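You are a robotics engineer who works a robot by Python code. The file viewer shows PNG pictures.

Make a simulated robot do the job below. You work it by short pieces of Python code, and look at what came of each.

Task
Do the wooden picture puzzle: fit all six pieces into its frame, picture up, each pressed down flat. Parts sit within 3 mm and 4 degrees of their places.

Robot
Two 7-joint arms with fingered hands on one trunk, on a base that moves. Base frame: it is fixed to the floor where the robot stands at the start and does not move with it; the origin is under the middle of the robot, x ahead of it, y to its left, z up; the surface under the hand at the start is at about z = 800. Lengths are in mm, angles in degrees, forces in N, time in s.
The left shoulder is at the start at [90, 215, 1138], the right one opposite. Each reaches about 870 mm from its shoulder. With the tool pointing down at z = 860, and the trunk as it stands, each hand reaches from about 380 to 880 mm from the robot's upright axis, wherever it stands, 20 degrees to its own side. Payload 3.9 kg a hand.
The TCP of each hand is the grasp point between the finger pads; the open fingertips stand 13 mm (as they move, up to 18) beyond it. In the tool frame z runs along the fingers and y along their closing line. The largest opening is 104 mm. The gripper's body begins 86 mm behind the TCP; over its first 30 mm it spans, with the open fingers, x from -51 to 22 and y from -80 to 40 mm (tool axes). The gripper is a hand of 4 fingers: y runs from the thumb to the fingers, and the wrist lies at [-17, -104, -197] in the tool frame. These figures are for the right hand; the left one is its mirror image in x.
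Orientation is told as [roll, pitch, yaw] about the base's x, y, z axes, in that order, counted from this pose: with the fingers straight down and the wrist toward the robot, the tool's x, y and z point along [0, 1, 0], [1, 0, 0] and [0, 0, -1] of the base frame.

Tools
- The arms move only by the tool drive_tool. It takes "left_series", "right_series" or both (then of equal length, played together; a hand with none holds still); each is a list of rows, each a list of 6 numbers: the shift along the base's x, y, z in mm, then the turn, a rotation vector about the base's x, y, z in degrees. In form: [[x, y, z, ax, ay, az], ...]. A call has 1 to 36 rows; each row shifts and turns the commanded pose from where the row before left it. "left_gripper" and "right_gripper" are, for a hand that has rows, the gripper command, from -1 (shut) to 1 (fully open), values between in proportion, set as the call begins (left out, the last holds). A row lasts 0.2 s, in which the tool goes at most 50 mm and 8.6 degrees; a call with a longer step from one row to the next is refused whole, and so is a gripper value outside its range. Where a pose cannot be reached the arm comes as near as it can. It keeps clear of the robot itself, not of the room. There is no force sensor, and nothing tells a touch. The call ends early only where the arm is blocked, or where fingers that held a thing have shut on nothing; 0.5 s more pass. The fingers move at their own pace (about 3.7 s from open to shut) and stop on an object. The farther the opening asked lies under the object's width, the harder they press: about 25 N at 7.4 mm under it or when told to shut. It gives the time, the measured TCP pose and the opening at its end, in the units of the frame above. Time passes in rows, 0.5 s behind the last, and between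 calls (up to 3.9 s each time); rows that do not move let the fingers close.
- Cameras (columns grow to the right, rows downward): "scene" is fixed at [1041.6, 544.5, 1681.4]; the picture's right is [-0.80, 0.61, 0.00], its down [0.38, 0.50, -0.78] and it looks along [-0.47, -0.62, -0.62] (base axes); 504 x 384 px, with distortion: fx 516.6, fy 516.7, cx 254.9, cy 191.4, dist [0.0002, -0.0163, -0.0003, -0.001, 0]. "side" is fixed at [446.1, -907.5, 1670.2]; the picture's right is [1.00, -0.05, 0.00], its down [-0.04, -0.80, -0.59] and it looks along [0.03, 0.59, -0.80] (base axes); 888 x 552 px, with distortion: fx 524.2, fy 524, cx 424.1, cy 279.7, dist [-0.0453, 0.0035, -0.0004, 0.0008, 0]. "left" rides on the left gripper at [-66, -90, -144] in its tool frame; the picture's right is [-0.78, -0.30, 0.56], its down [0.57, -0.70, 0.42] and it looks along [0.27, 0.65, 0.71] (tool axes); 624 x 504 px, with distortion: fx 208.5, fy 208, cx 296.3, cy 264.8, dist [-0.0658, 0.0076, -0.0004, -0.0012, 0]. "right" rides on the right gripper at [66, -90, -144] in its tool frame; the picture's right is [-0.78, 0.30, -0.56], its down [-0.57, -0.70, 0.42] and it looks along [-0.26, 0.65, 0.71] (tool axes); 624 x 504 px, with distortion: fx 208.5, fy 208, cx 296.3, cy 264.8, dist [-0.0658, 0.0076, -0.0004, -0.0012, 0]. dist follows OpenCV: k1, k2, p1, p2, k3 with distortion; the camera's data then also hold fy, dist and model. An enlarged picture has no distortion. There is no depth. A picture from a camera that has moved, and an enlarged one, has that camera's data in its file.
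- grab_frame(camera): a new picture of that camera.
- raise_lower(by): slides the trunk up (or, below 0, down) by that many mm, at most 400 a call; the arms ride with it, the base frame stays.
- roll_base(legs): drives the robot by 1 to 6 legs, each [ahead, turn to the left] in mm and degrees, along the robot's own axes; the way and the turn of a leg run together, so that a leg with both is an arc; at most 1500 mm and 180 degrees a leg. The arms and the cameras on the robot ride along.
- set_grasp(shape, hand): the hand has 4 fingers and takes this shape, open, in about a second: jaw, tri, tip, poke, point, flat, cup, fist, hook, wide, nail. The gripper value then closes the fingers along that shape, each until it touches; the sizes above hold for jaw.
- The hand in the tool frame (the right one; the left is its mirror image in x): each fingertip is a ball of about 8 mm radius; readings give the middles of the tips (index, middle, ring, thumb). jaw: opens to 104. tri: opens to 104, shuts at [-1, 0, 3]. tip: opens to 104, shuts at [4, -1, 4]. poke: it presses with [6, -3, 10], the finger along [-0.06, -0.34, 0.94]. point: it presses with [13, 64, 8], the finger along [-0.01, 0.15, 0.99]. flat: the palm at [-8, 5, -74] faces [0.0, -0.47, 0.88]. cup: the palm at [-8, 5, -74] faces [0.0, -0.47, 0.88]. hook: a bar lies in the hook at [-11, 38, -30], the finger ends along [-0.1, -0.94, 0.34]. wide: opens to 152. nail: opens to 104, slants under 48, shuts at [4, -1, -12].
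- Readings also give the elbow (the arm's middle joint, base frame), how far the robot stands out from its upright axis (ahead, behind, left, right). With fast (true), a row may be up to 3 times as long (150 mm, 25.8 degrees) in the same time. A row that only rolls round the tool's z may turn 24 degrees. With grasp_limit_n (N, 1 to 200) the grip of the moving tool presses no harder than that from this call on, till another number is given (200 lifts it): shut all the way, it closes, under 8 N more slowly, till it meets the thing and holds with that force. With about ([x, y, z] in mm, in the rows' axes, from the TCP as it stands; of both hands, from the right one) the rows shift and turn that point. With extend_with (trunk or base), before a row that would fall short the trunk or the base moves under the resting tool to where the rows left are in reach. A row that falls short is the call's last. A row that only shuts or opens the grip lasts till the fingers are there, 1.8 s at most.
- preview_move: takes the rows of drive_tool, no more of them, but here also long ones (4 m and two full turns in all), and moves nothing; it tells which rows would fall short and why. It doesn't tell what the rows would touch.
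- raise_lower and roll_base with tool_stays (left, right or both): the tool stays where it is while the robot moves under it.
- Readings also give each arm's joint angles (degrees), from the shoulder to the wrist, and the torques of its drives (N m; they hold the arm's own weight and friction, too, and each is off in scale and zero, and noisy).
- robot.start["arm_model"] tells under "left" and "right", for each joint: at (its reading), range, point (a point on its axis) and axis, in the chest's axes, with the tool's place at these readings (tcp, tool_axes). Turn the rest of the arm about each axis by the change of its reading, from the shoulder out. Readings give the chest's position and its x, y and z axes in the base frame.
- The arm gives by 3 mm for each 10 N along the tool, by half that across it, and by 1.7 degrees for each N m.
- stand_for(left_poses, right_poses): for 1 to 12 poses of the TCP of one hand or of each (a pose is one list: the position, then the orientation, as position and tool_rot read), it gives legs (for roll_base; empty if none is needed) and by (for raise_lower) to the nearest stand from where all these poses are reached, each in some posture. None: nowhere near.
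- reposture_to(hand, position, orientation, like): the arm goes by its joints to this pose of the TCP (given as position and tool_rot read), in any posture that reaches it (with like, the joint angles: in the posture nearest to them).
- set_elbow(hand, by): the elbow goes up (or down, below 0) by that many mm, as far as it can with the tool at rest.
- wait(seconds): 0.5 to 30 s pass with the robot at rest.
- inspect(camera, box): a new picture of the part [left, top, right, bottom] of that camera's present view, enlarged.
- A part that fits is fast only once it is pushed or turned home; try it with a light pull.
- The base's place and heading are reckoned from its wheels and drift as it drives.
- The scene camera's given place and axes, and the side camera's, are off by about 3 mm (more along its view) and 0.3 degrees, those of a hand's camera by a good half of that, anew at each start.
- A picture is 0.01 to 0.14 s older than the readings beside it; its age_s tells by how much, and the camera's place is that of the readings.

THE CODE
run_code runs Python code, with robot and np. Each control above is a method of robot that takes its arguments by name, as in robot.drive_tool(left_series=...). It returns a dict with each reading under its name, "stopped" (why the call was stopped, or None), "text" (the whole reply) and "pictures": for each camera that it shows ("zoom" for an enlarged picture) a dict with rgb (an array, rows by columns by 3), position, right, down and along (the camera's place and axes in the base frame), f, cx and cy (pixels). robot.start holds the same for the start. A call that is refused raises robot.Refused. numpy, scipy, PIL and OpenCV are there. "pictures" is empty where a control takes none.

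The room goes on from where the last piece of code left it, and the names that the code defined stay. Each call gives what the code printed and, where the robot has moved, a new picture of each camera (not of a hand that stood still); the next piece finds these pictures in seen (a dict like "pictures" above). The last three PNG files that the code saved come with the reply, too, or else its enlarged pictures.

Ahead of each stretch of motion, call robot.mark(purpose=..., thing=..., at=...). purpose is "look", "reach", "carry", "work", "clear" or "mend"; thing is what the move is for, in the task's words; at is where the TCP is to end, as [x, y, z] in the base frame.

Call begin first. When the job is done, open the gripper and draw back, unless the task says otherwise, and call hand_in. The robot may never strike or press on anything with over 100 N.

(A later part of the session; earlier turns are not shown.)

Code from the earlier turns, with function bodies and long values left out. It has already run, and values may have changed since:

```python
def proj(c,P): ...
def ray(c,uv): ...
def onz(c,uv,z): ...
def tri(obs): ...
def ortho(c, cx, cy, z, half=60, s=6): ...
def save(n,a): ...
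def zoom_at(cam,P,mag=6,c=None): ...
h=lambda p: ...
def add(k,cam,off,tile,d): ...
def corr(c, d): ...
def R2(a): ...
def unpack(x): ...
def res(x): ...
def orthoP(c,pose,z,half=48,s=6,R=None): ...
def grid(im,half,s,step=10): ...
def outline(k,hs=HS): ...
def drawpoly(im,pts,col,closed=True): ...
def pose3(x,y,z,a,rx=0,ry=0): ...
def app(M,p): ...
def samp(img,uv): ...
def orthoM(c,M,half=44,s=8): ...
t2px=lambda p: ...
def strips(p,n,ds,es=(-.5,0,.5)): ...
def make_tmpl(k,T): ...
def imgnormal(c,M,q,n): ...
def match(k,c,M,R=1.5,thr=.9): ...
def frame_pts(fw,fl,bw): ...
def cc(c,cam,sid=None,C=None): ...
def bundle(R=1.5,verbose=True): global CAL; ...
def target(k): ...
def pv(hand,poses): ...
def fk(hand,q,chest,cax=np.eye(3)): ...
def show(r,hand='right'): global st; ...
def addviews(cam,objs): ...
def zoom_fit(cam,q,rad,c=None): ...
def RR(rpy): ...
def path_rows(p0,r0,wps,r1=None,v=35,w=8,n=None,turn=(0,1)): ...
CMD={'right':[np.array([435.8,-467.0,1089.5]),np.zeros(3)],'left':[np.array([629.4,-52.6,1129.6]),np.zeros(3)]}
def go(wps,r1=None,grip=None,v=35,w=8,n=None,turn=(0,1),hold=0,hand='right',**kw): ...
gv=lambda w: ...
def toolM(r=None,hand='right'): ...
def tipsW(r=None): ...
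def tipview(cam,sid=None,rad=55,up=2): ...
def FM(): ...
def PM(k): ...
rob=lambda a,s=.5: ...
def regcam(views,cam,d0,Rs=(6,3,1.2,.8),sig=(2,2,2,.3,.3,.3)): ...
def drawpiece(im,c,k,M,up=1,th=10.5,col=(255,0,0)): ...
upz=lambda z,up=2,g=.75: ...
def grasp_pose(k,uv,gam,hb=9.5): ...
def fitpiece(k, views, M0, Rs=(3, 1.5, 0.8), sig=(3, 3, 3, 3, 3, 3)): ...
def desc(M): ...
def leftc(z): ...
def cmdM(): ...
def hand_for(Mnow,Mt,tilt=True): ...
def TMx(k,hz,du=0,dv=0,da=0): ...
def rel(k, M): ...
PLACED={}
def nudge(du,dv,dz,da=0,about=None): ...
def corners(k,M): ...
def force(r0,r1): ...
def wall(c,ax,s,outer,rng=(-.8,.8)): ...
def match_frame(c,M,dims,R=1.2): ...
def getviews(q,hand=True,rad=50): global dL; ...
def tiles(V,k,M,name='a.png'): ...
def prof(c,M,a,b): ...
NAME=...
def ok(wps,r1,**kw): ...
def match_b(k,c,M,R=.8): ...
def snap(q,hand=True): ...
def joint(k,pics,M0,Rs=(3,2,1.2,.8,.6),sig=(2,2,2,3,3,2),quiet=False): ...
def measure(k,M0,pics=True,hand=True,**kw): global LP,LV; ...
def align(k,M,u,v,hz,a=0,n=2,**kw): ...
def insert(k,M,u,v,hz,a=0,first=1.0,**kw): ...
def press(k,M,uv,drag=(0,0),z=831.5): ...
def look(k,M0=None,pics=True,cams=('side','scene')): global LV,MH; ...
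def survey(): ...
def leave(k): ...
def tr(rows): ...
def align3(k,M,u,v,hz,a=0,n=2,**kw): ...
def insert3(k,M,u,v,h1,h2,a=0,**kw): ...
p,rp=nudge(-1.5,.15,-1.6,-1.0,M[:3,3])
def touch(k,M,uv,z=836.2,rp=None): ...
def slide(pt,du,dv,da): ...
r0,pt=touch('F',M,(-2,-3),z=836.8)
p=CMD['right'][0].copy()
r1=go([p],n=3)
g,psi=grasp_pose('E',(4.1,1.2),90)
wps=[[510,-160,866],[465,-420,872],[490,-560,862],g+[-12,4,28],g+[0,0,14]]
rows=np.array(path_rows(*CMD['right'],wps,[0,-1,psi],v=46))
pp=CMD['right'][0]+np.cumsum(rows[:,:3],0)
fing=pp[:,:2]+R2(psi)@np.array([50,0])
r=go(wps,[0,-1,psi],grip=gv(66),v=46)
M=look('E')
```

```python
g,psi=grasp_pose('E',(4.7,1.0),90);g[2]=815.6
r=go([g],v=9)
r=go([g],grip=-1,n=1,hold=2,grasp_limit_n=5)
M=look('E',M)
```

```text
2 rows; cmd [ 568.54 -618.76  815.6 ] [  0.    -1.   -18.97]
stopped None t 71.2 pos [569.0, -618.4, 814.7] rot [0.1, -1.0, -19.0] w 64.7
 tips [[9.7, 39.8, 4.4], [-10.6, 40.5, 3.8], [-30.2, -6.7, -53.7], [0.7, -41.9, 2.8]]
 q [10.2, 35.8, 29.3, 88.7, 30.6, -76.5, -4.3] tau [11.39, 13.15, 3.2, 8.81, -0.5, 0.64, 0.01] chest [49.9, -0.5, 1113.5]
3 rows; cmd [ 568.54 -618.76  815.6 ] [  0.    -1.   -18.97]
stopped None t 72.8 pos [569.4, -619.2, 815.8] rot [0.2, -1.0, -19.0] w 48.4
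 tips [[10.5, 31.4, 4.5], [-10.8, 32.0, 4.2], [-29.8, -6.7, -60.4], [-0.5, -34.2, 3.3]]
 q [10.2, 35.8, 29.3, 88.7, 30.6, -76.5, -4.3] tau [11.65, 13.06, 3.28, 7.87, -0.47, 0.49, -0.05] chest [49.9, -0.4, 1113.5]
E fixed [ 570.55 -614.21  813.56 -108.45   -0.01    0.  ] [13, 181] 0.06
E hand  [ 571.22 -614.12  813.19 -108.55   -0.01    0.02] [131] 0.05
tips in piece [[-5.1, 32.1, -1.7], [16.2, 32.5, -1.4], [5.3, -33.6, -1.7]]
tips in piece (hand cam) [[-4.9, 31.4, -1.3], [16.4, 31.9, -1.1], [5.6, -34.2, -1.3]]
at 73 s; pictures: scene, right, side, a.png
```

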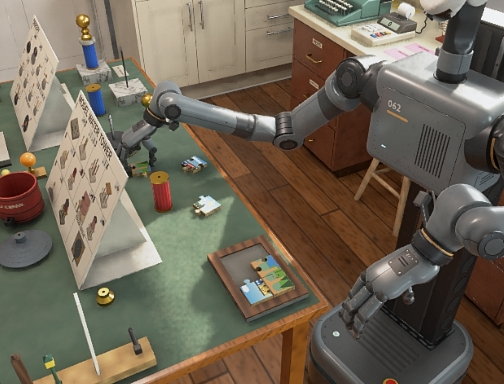

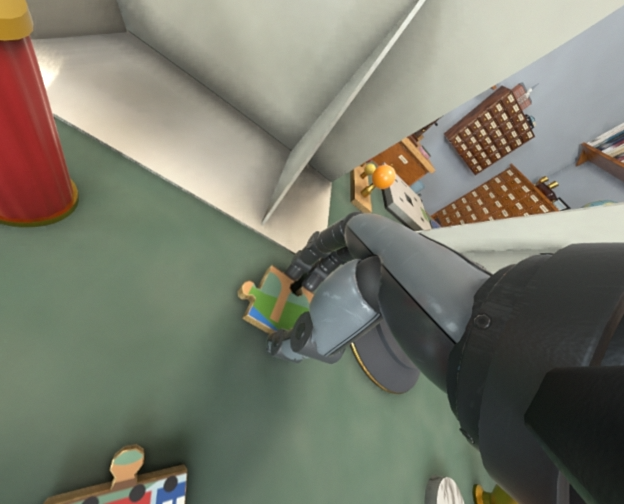

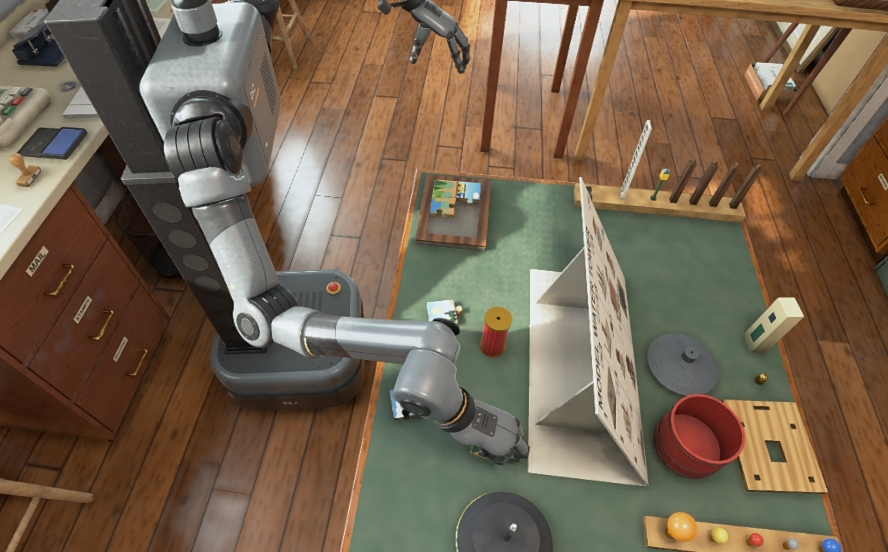

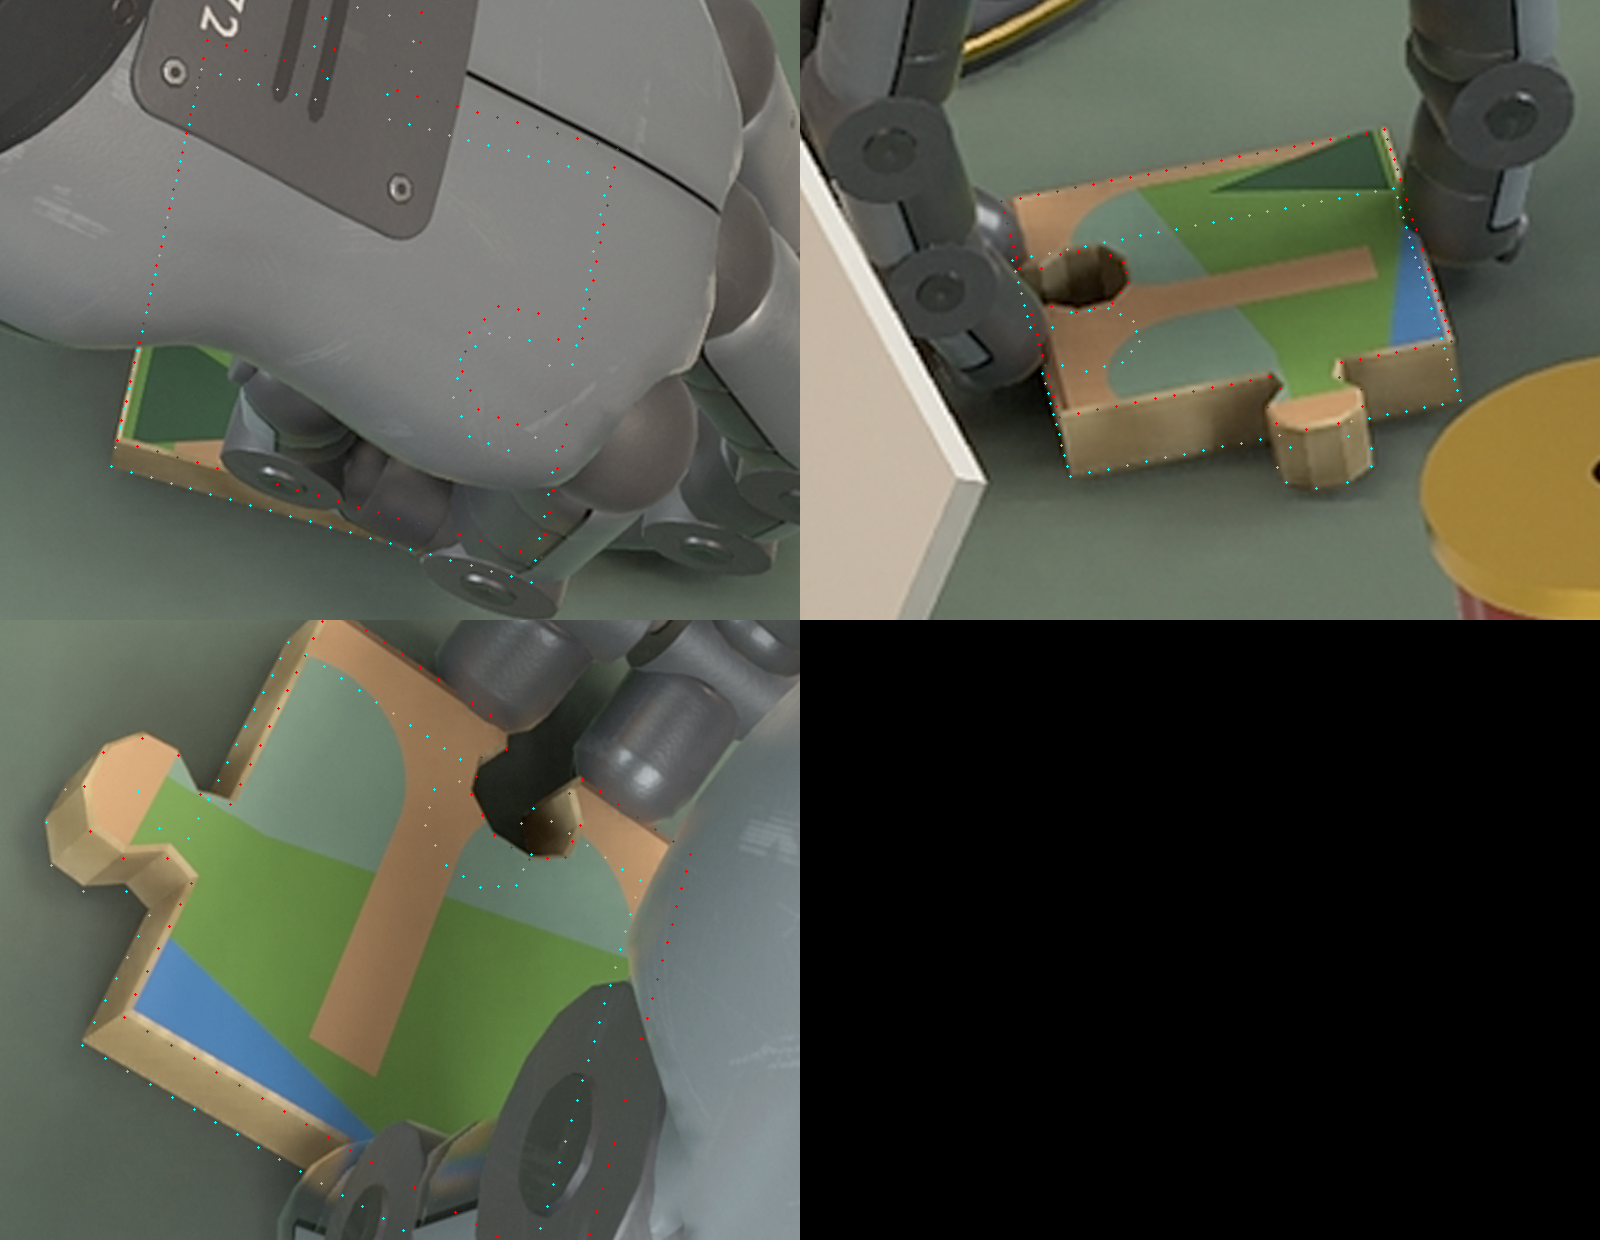

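```python
Hh=np.linalg.inv(cmdM())@M
p,rp=hand_for(M,TMx('E',11,.2,1.5,1.0),tilt=False);print(p,rp)
p0=CMD['right'][0];wps=[p0+[-2,1,16],p0+[-50,30,38],[470,-430,862],[500,-260,860],p+[0,-25,10],p];ok(wps,rp,v=46,turn=(.4,.9))
robot.mark(purpose='carry',thing=NAME['E'],at=(p-[0,0,11]).tolist())
r=go(wps,rp,v=46,turn=(.4,.9));print(r['right_elbow'])
OCC=['B','A','F','E'];M=measure('E',cmdM()@Hh)
```

```text
[ 521.26 -138.02  841.82] [ 0.   -1.   -9.65]
20 rows; cmd [ 521.26 -138.02  841.82] [ 0.   -1.   -9.65]
stopped None t 77.0 pos [521.9, -138.5, 841.1] rot [0.1, -1.0, -9.4] w 48.6
 tips [[10.5, 31.4, 4.5], [-11.0, 30.8, 4.1], [-29.8, -5.2, -63.9], [-1.4, -35.0, 3.3]]
 q [4.3, 13.2, -30.5, 131.2, -12.2, -99.4, 39.5] tau [9.78, -0.76, 1.31, 7.72, -0.91, 0.57, 0.01] chest [49.9, -0.4, 1113.0]
[170.1, -274.1, 831.6]
side/p:94/94:0.06 side/b:25/25:0.12 scene/p:171/172:0.07 scene/b:30/33:0.20 left/p:175/176:0.06 left/b:31/31:0.36 left/o:88/88:0.19 left/f:54/58:0.26 left/o:198/198:0.08 left/o:155/155:0.12 left/o:154/154:0.16 left/f:38/38:0.13 left/o:76/76:0.08 left/o:88/89:0.09 left/o:151/151:0.10 right/p:130/130:0.06 right/b:31/31:0.55 right/o:94/94:0.22 right/f:27/27:0.29 right/f:18/21:0.31 right/f:24/25:0.20 right/f:24/24:0.27
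{'left': array([ 0.75, -2.56, -1.59, -0.05, -0.09, -0.18]), 'right': array([ 0.18,  1.11, -1.94, -0.  , -0.03, -0.06])}
E rel [ 2.6   0.52 10.21  1.79 -0.02 -0.29] sd [0.04 0.05 0.05 0.08 0.09 0.07]
corners [[-23.1, -26.9, 10.1], [30.1, -25.2, 10.4], [28.4, 27.9, 10.3], [-24.8, 26.3, 10.1]]
tips [[-5.4, 33.2, 18.9], [16.1, 32.8, 19.2], [7.4, -33.1, 18.9]]
at 77 s; pictures: scene, right, side, a.png
```

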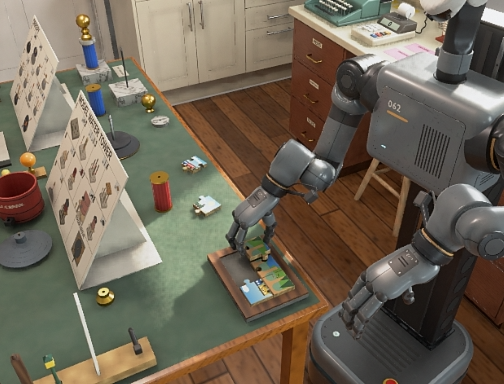

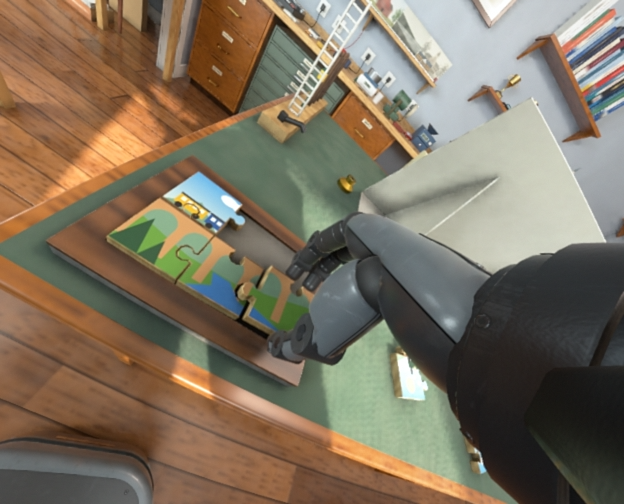

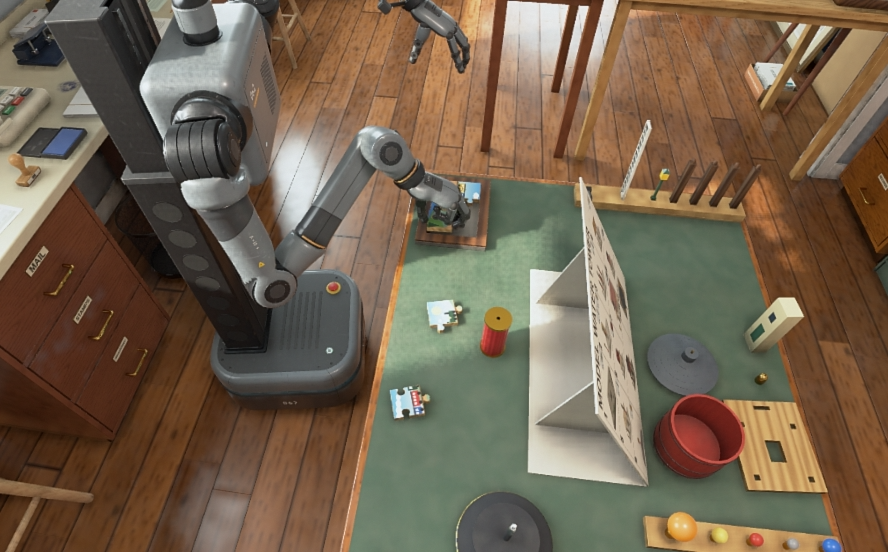

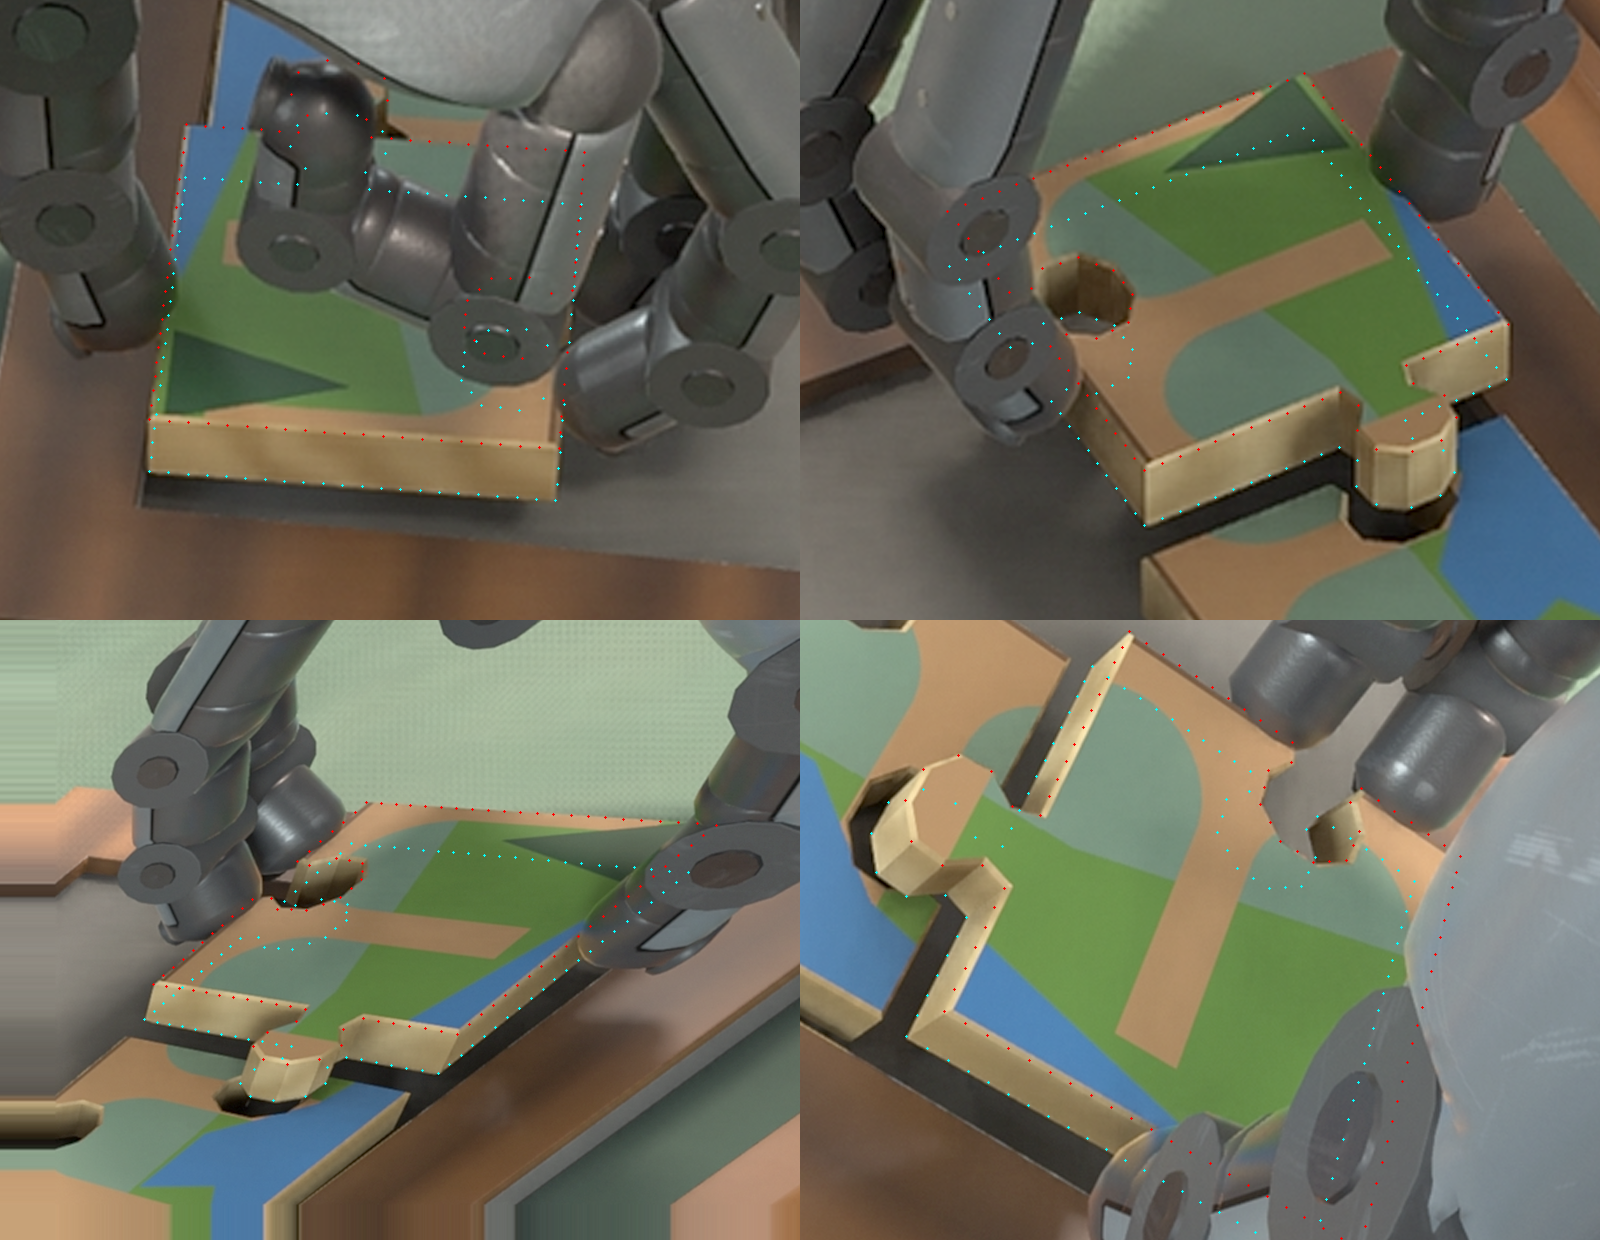

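```python
M=insert3('E',M,1.0,1.5,9.5,4.0,.7);survey()
```

```text
stopped None t 78.1 pos [522.8, -138.2, 834.5] rot [0.0, -0.9, -10.6] w 48.8
 tips [[10.5, 31.4, 4.5], [-11.0, 30.8, 4.1], [-29.8, -5.2, -63.9], [0.0, -34.6, 2.7]]
 q [3.9, 12.9, -31.0, 130.1, -13.3, -98.7, 40.8] tau [8.93, -0.06, 1.13, 7.95, -0.85, 0.63, 0.02] chest [49.9, -0.4, 1113.0]
force [ 0.1  -0.12 -0.75]
side/p:89/89:0.21 side/b:8/20:1.13 scene/p:174/174:0.08 scene/b:26/34:0.24 left/p:175/175:0.06 left/b:31/31:0.38 left/o:84/114:0.84 left/f:55/58:0.14 left/o:199/199:0.11 left/o:155/155:0.17 left/o:106/153:0.85 left/f:43/43:0.09 left/o:74/74:0.10 left/o:86/86:0.16 left/o:134/154:0.71 right/p:129/129:0.06 right/b:31/31:0.55 right/o:77/92:0.76 right/f:27/27:0.07 right/f:21/21:0.08 right/f:21/25:0.20 right/f:24/24:0.29
{'left': array([ 0.62, -2.77, -2.24, -0.09, -0.11, -0.16]), 'right': array([ 0.48,  0.45, -0.15,  0.06,  0.07,  0.05])}
E rel [ 0.66  1.65  3.8  -0.41  0.38 -0.12] sd [0.04 0.05 0.05 0.08 0.09 0.07]
corners [[-26.1, -24.7, 3.6], [27.1, -25.1, 3.7], [27.5, 28.1, 4.0], [-25.7, 28.5, 3.9]]
tips [[-5.2, 34.2, 12.2], [16.3, 33.4, 12.6], [4.8, -31.9, 13.0]]
placed B [ 0.34 -0.1  -3.22  0.82  0.04 -0.02] [153, 200] 0.13
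placed A [ 0.76 -0.61 -3.17  0.72  0.12 -0.03] [20, 177] 0.09
placed F [ 0.69  0.92 -3.12  0.84  0.03 -0.  ] [6, 158] 0.05
at 78 s; pictures: scene, right, side, a.png
```

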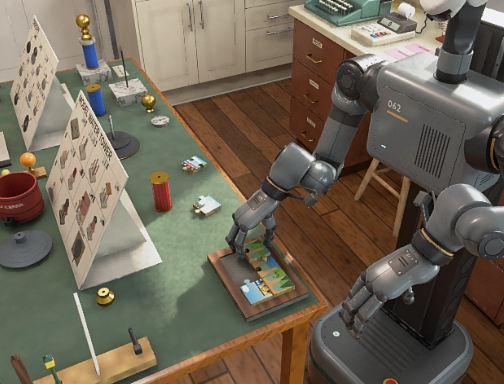

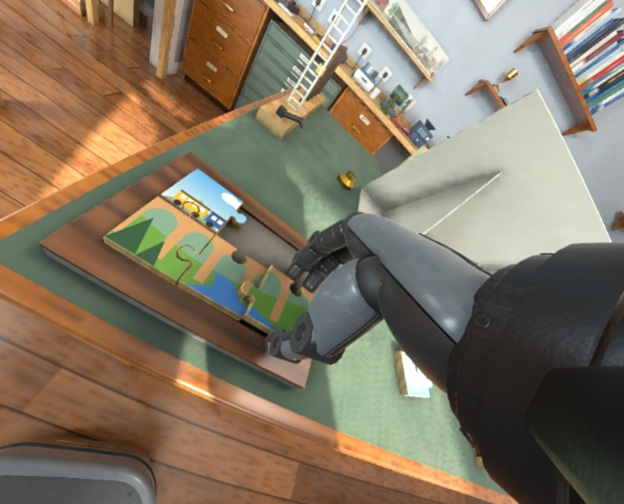

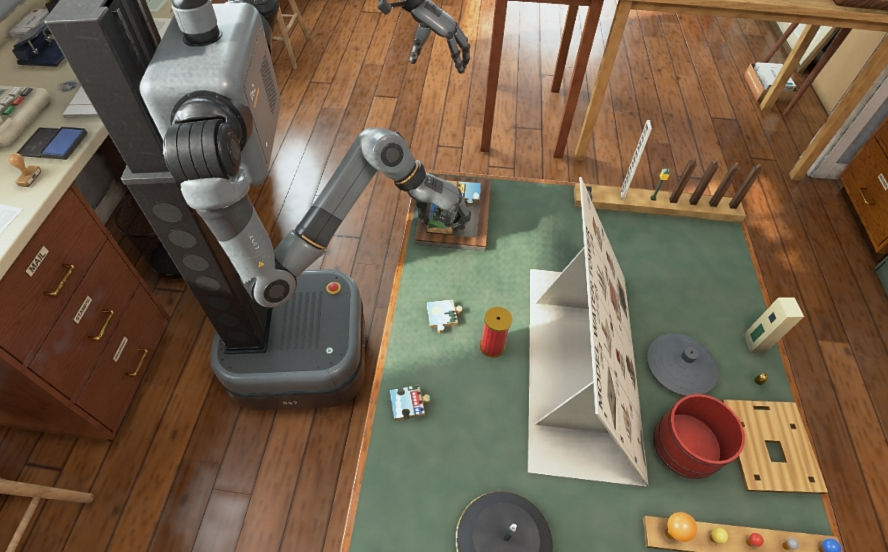

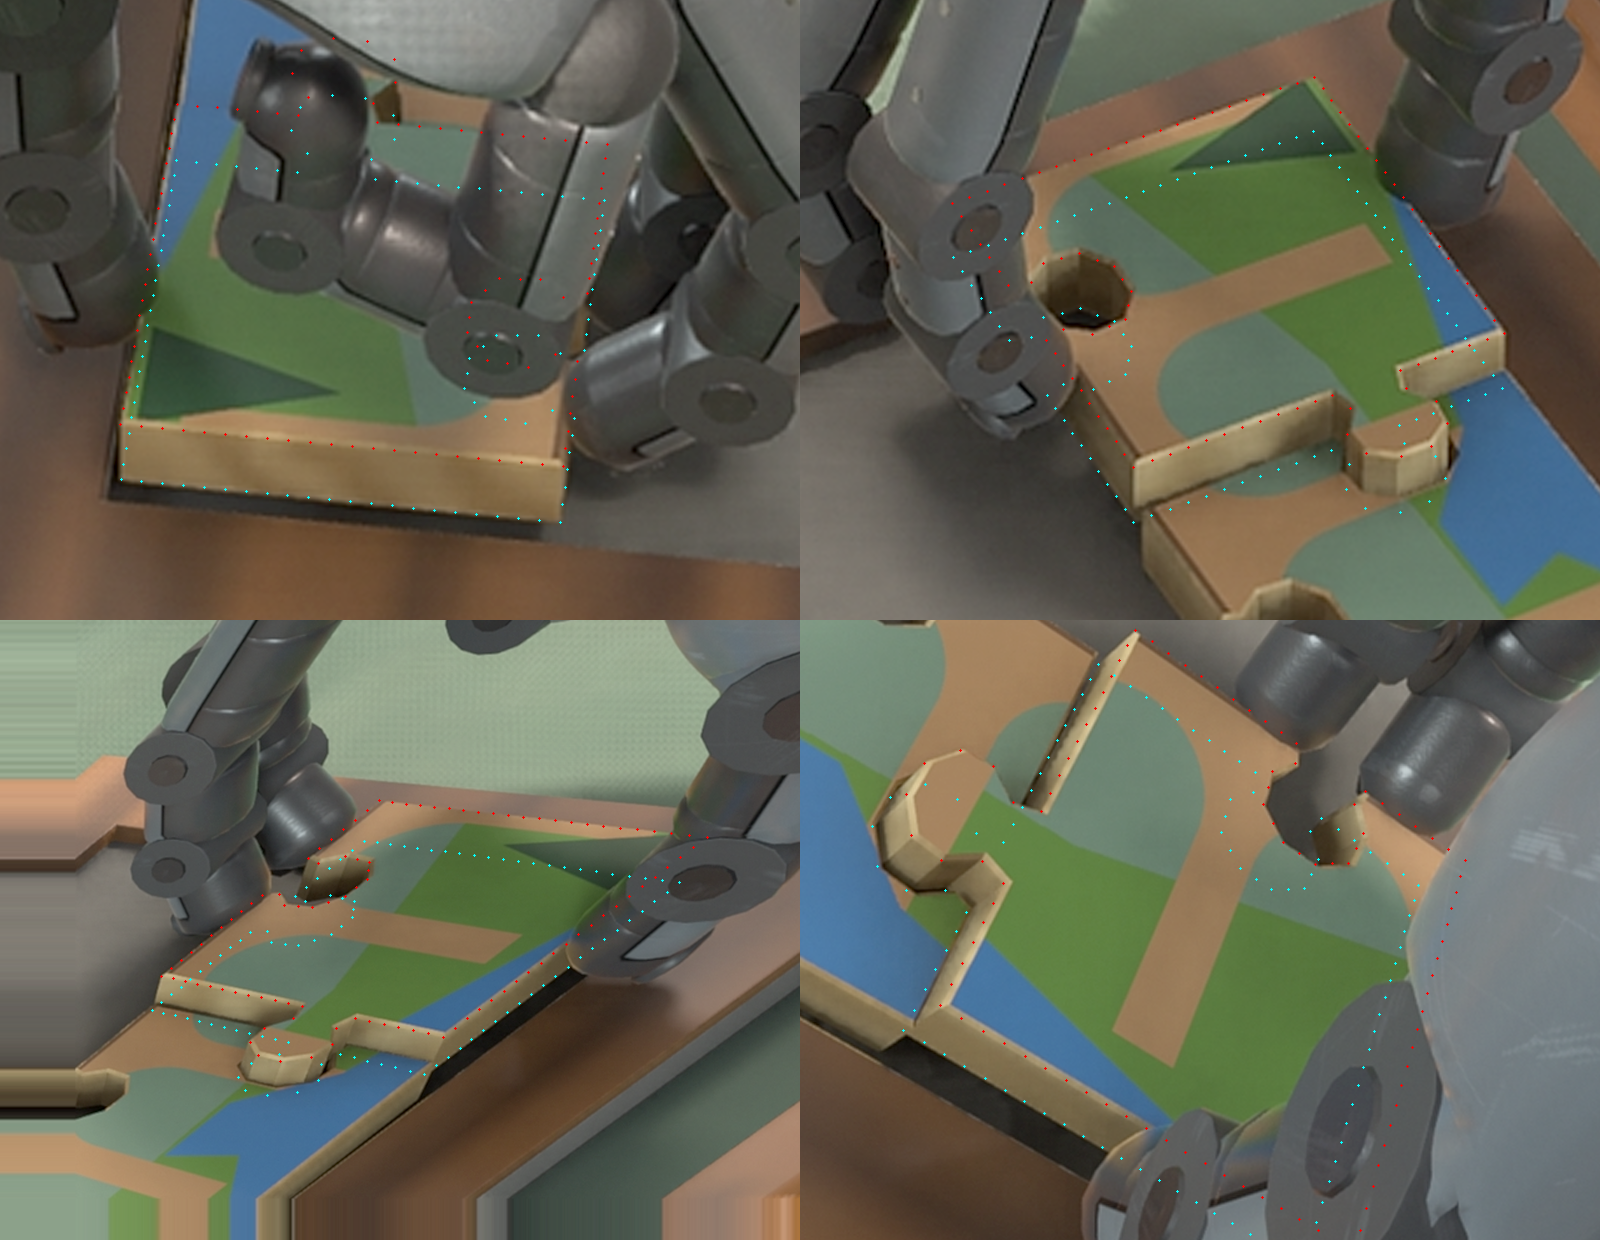

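```python
Fk=PLACED.pop('F')
M=insert3('E',M,-.5,-.35,2.6,0.0,0)
PLACED['F']=Fk;survey()
```

```text
stopped None t 79.0 pos [521.0, -136.6, 829.7] rot [0.2, -0.5, -10.2] w 48.5
 tips [[10.5, 31.4, 4.5], [-10.6, 32.0, 4.1], [-29.8, -5.2, -63.9], [0.1, -33.8, 3.2]]
 q [3.4, 12.9, -31.0, 130.1, -12.9, -98.3, 40.6] tau [9.09, -0.05, 1.36, 8.22, -0.88, 0.55, 0.01] chest [50.6, 0.7, 1113.2]
force [-0.62 -0.22  0.7 ]
side/p:89/89:0.10 side/b:18/19:0.23 scene/p:173/173:0.08 scene/b:22/34:0.19 left/p:175/175:0.06 left/b:31/31:0.38 left/f:52/58:0.17 left/o:199/199:0.11 left/o:156/156:0.18 left/f:44/45:0.13 left/o:75/75:0.10 left/o:87/87:0.14 right/p:129/130:0.06 right/b:31/31:0.59 right/f:27/27:0.06 right/f:21/23:0.13 right/f:22/25:0.32 right/f:23/23:0.31
{'left': array([ 1.  , -2.74, -2.05, -0.09, -0.14, -0.18]), 'right': array([ 0.65,  0.75,  0.19,  0.  ,  0.  , -0.01])}
E rel [-0.3   0.28  0.37  0.4  -0.86  1.06] sd [0.04 0.06 0.06 0.08 0.09 0.07]
corners [[-26.9, -26.7, 1.3], [26.3, -26.3, 0.3], [25.9, 26.9, -0.5], [-27.3, 26.5, 0.5]]
tips [[-6.7, 32.1, 7.2], [14.4, 32.6, 7.6], [3.7, -33.2, 7.9]]
placed B [ 0.35 -0.09 -3.23  0.83  0.05 -0.01] [169, 200] 0.13
placed A [ 0.71 -0.58 -3.22  0.65  0.2  -0.07] [39, 176] 0.1
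placed F [ 0.16  0.34 -3.2  -0.24  0.02  0.02] [6, 159] 0.05
at 79 s; pictures: scene, right, side, a.png
```

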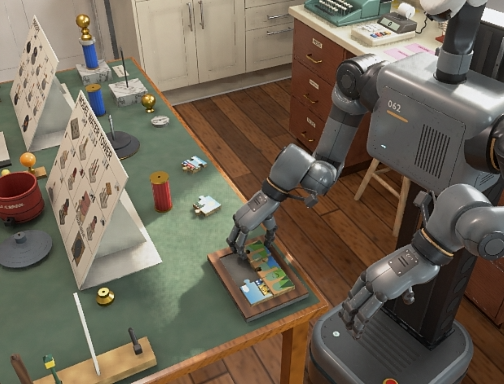

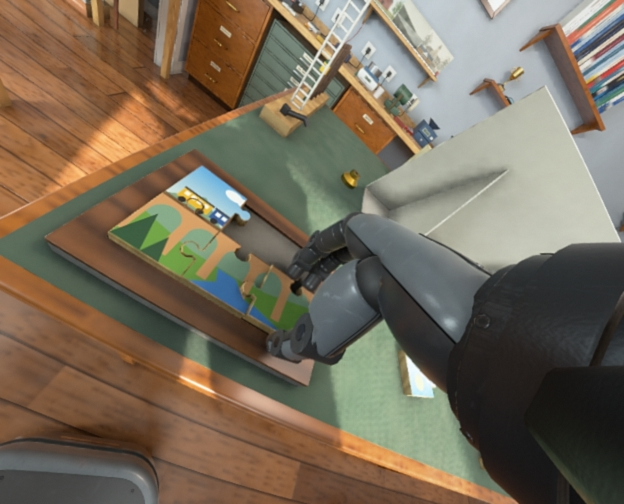

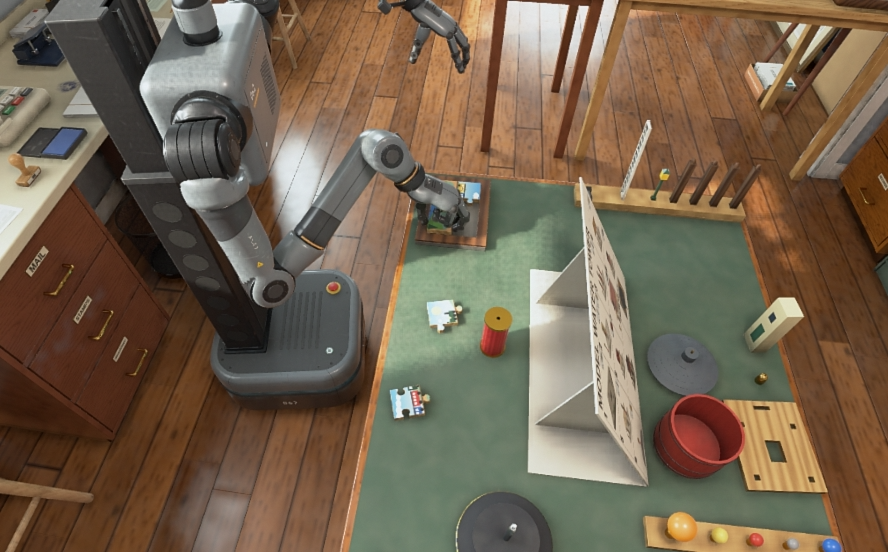

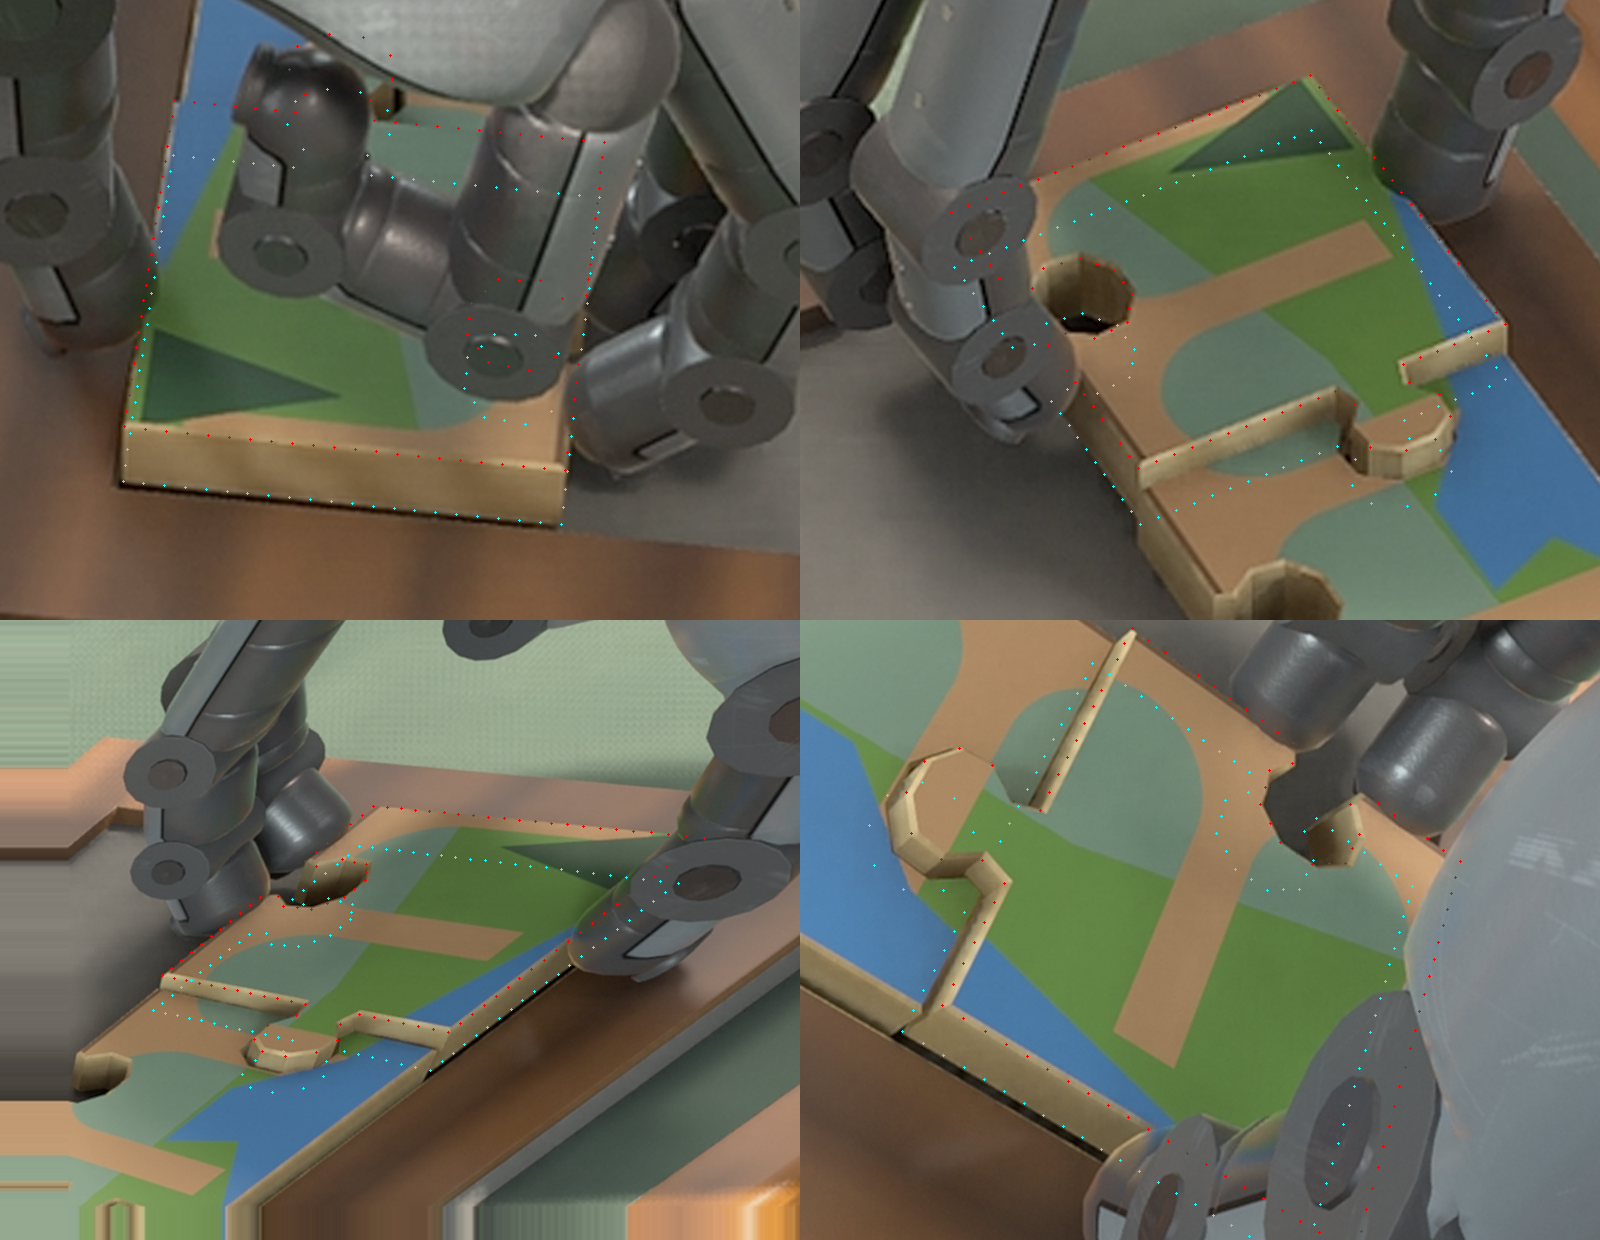

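```python
p,rp=nudge(0,-.4,-.2)
r=go([p],rp,n=1,grip=gv(60))
survey();M=measure('E',TMx('E',-3.3))
```

```text
1 rows; cmd [ 520.33 -135.08  831.59] [  0.4   -0.65 -10.34]
stopped None t 80.2 pos [521.0, -136.6, 829.9] rot [0.2, -0.5, -10.2] w 59.0
 tips [[10.2, 36.7, 3.8], [-10.8, 38.6, 4.2], [-29.6, -6.9, -55.9], [0.3, -39.2, 3.0]]
 q [3.5, 12.9, -31.0, 130.1, -12.9, -98.3, 40.6] tau [9.21, -0.55, 1.78, 8.35, -0.85, 0.52, -0.07] chest [50.6, 0.7, 1113.3]
placed B [ 0.35 -0.09 -3.23  0.83  0.05 -0.01] [166, 200] 0.13
placed A [ 0.67 -0.57 -3.19  0.62  0.23 -0.08] [37, 176] 0.09
placed F [ 0.17  0.06 -3.19 -0.41  0.01  0.03] [8, 159] 0.04
side/p:101/101:0.13 side/b:20/27:0.24 scene/p:179/179:0.03 scene/b:25/32:0.31 left/p:181/181:0.05 left/b:34/34:0.44 left/o:135/136:0.10 left/f:56/58:0.20 left/o:198/198:0.09 left/o:153/153:0.12 left/o:154/154:0.07 left/f:45/48:0.13 left/o:76/76:0.07 left/o:86/86:0.10 left/o:153/153:0.08 right/p:136/136:0.05 right/b:27/27:0.53 right/o:90/90:0.09 right/f:27/27:0.07 right/f:22/24:0.22 right/f:23/25:0.29 right/f:24/24:0.33
{'left': array([ 0.86, -2.51, -1.82, -0.06, -0.11, -0.19]), 'right': array([ 0.65,  0.72,  0.19,  0.  ,  0.  , -0.01])}
E rel [ 0.18  0.19 -3.21  0.61  0.04 -0.02] sd [0.04 0.05 0.05 0.08 0.09 0.07]
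corners [[-26.1, -26.7, -3.2], [27.1, -26.1, -3.2], [26.5, 27.1, -3.2], [-26.7, 26.5, -3.2]]
tips [[-6.4, 37.4, 8.2], [14.6, 39.2, 7.7], [3.4, -38.6, 8.3]]
at 80 s; pictures: scene, right, side, a.png
```

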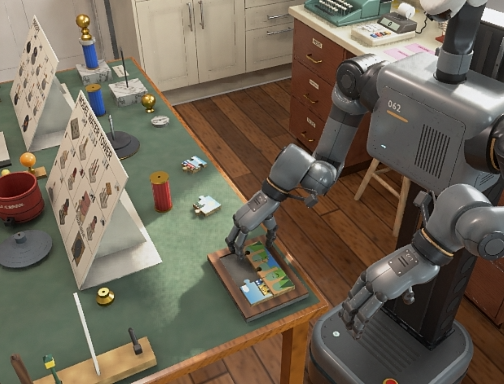

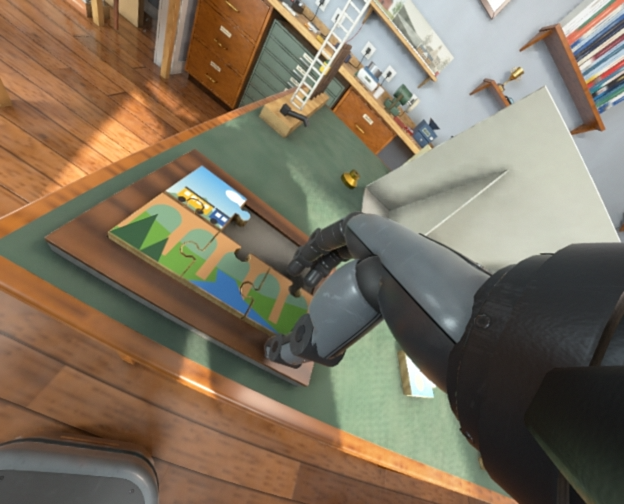

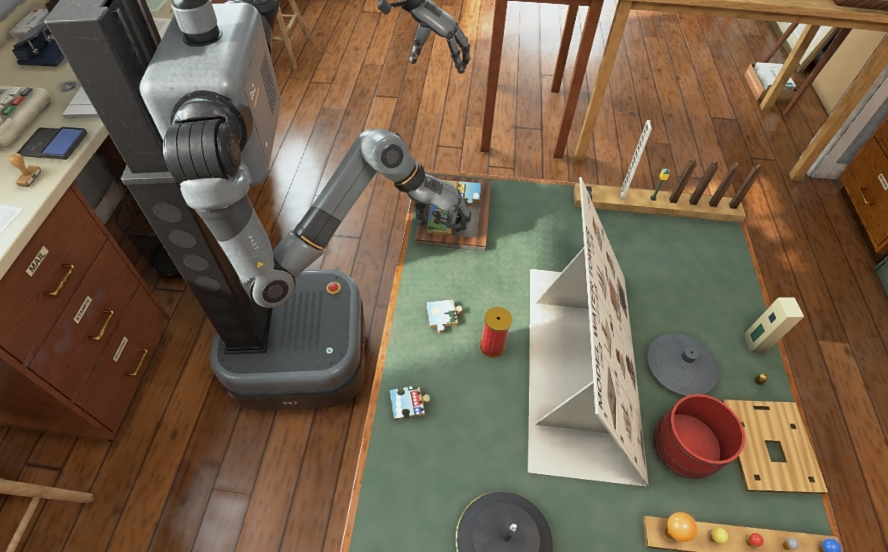

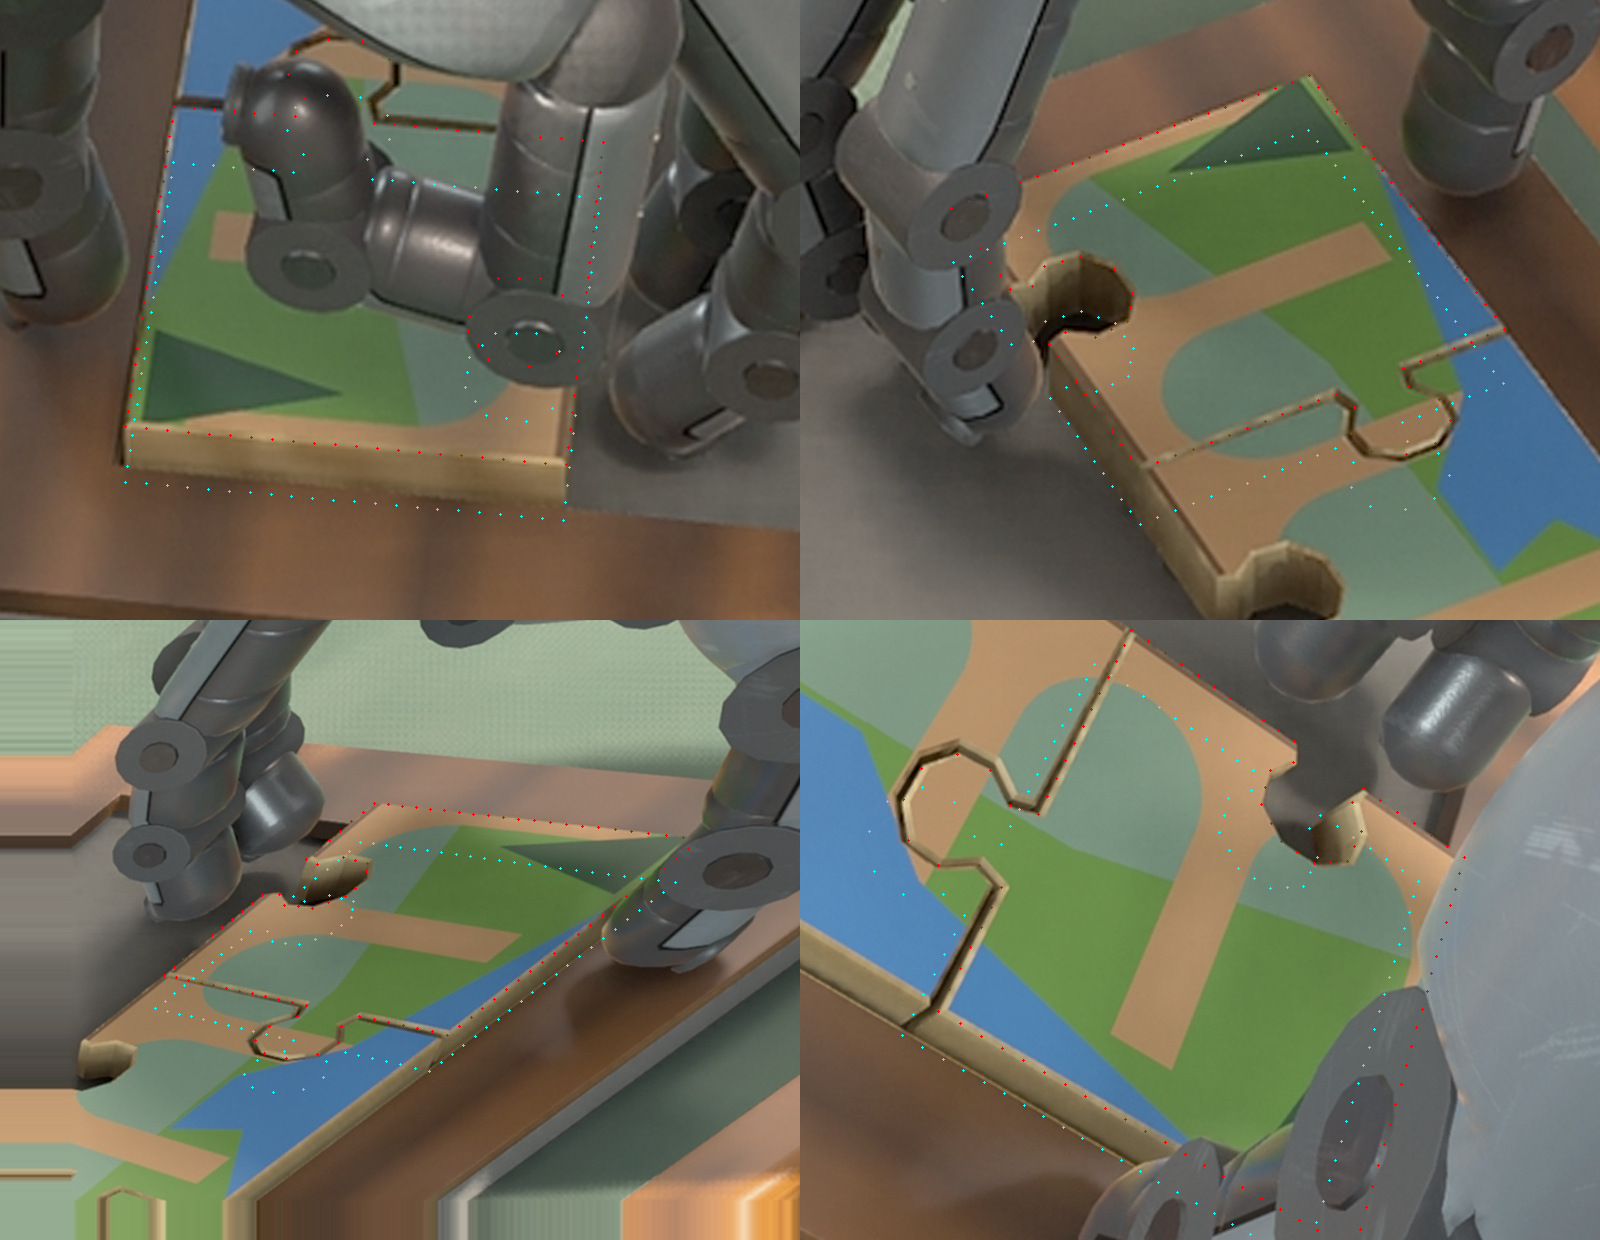

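```python
r0,pt=touch('E',M,(0,-3),z=831.5)
r1=go([pt],n=4);print(force(r0,r1));PLACED['E']=M
def pv2(poses):
    p=np.r_[CMD['right'][0],CMD['right'][1][2]];rows=[]
    for q in poses:
        q=np.array(q,float);d=q-p;rows.append([*d[:3],0,0,d[3]]);p=q
    print(robot.preview_move(right_series=rows)['text'].split('\n')[0])
pv2([(518,-133,860,-10),(521,-355,845,94),(521,-355,815,94),(521,-355,850,94),(563,-140,860,-100),(563,-140,830,-100),(563,-140,860,-100),(449,-535,850,-82),(449,-535,815,-82),(449,-535,850,-82),(571,-87,860,80),(571,-87,835,80)])
pv2([(518,-133,860,-10),(503,-361,845,-86),(503,-361,815,-86),(503,-361,850,-86),(582,-138,860,80),(582,-138,830,80),(582,-138,860,80),(449,-535,850,-82),(449,-535,815,-82),(449,-535,850,-82),(571,-87,860,80),(571,-87,835,80)])
```

```text
2 rows; cmd [ 520.33 -135.08  843.  ] [  0.4   -0.65 -10.34]
stopped None t 80.9 pos [520.2, -135.8, 842.1] rot [0.4, -0.4, -10.2] w 59.1
 tips [[10.2, 36.7, 3.8], [-10.8, 38.6, 4.2], [-30.1, -6.9, -54.0], [0.3, -39.2, 3.0]]
 q [4.6, 12.5, -30.6, 131.0, -12.5, -100.3, 40.0] tau [9.74, -0.71, 1.51, 7.74, -0.74, 0.45, -0.02] chest [50.7, 0.8, 1113.3]
8 rows; cmd [ 518.26 -132.46  841.5 ] [  0.    -1.   -10.34]
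stopped None t 83.9 pos [518.1, -134.1, 840.6] rot [0.0, -0.9, -10.2] w 8.6
 tips [[8.0, 11.3, 3.8], [-11.3, 12.4, 4.0], [-30.1, -6.9, -54.0], [-0.3, -11.9, 2.3]]
 q [4.2, 12.6, -31.5, 131.1, -13.5, -99.9, 40.4] tau [9.2, -0.3, 1.43, 8.17, -0.84, 0.56, -0.03] chest [50.5, 0.8, 1113.3]
4 rows; cmd [ 518.26 -132.46  831.5 ] [  0.    -1.   -10.34]
stopped None t 85.2 pos [516.7, -132.7, 836.2] rot [0.3, -1.1, -10.2] w 7.6
 tips [[8.0, 11.3, 3.8], [-11.3, 12.4, 4.0], [-30.1, -6.9, -54.0], [-0.1, -11.1, 2.7]]
 q [3.5, 12.7, -31.7, 130.8, -13.8, -98.9, 40.7] tau [5.3, -0.23, 0.37, 3.55, 0.41, -0.28, -0.15] chest [48.3, 0.2, 1113.9]
[  1.25   0.79 -11.81]
right hand would fall short: row 5, 6, 7, 8 (row 5: joint 6, 7 at its end (1 is at the shoulder); short by 6.0 mm and 5.0 degrees; another posture of the arm reaches the last pose; with extend_with the robot looks for a place from which the rows are in reach)
every row is in reach
at 85 s; pictures: scene, right, side
```

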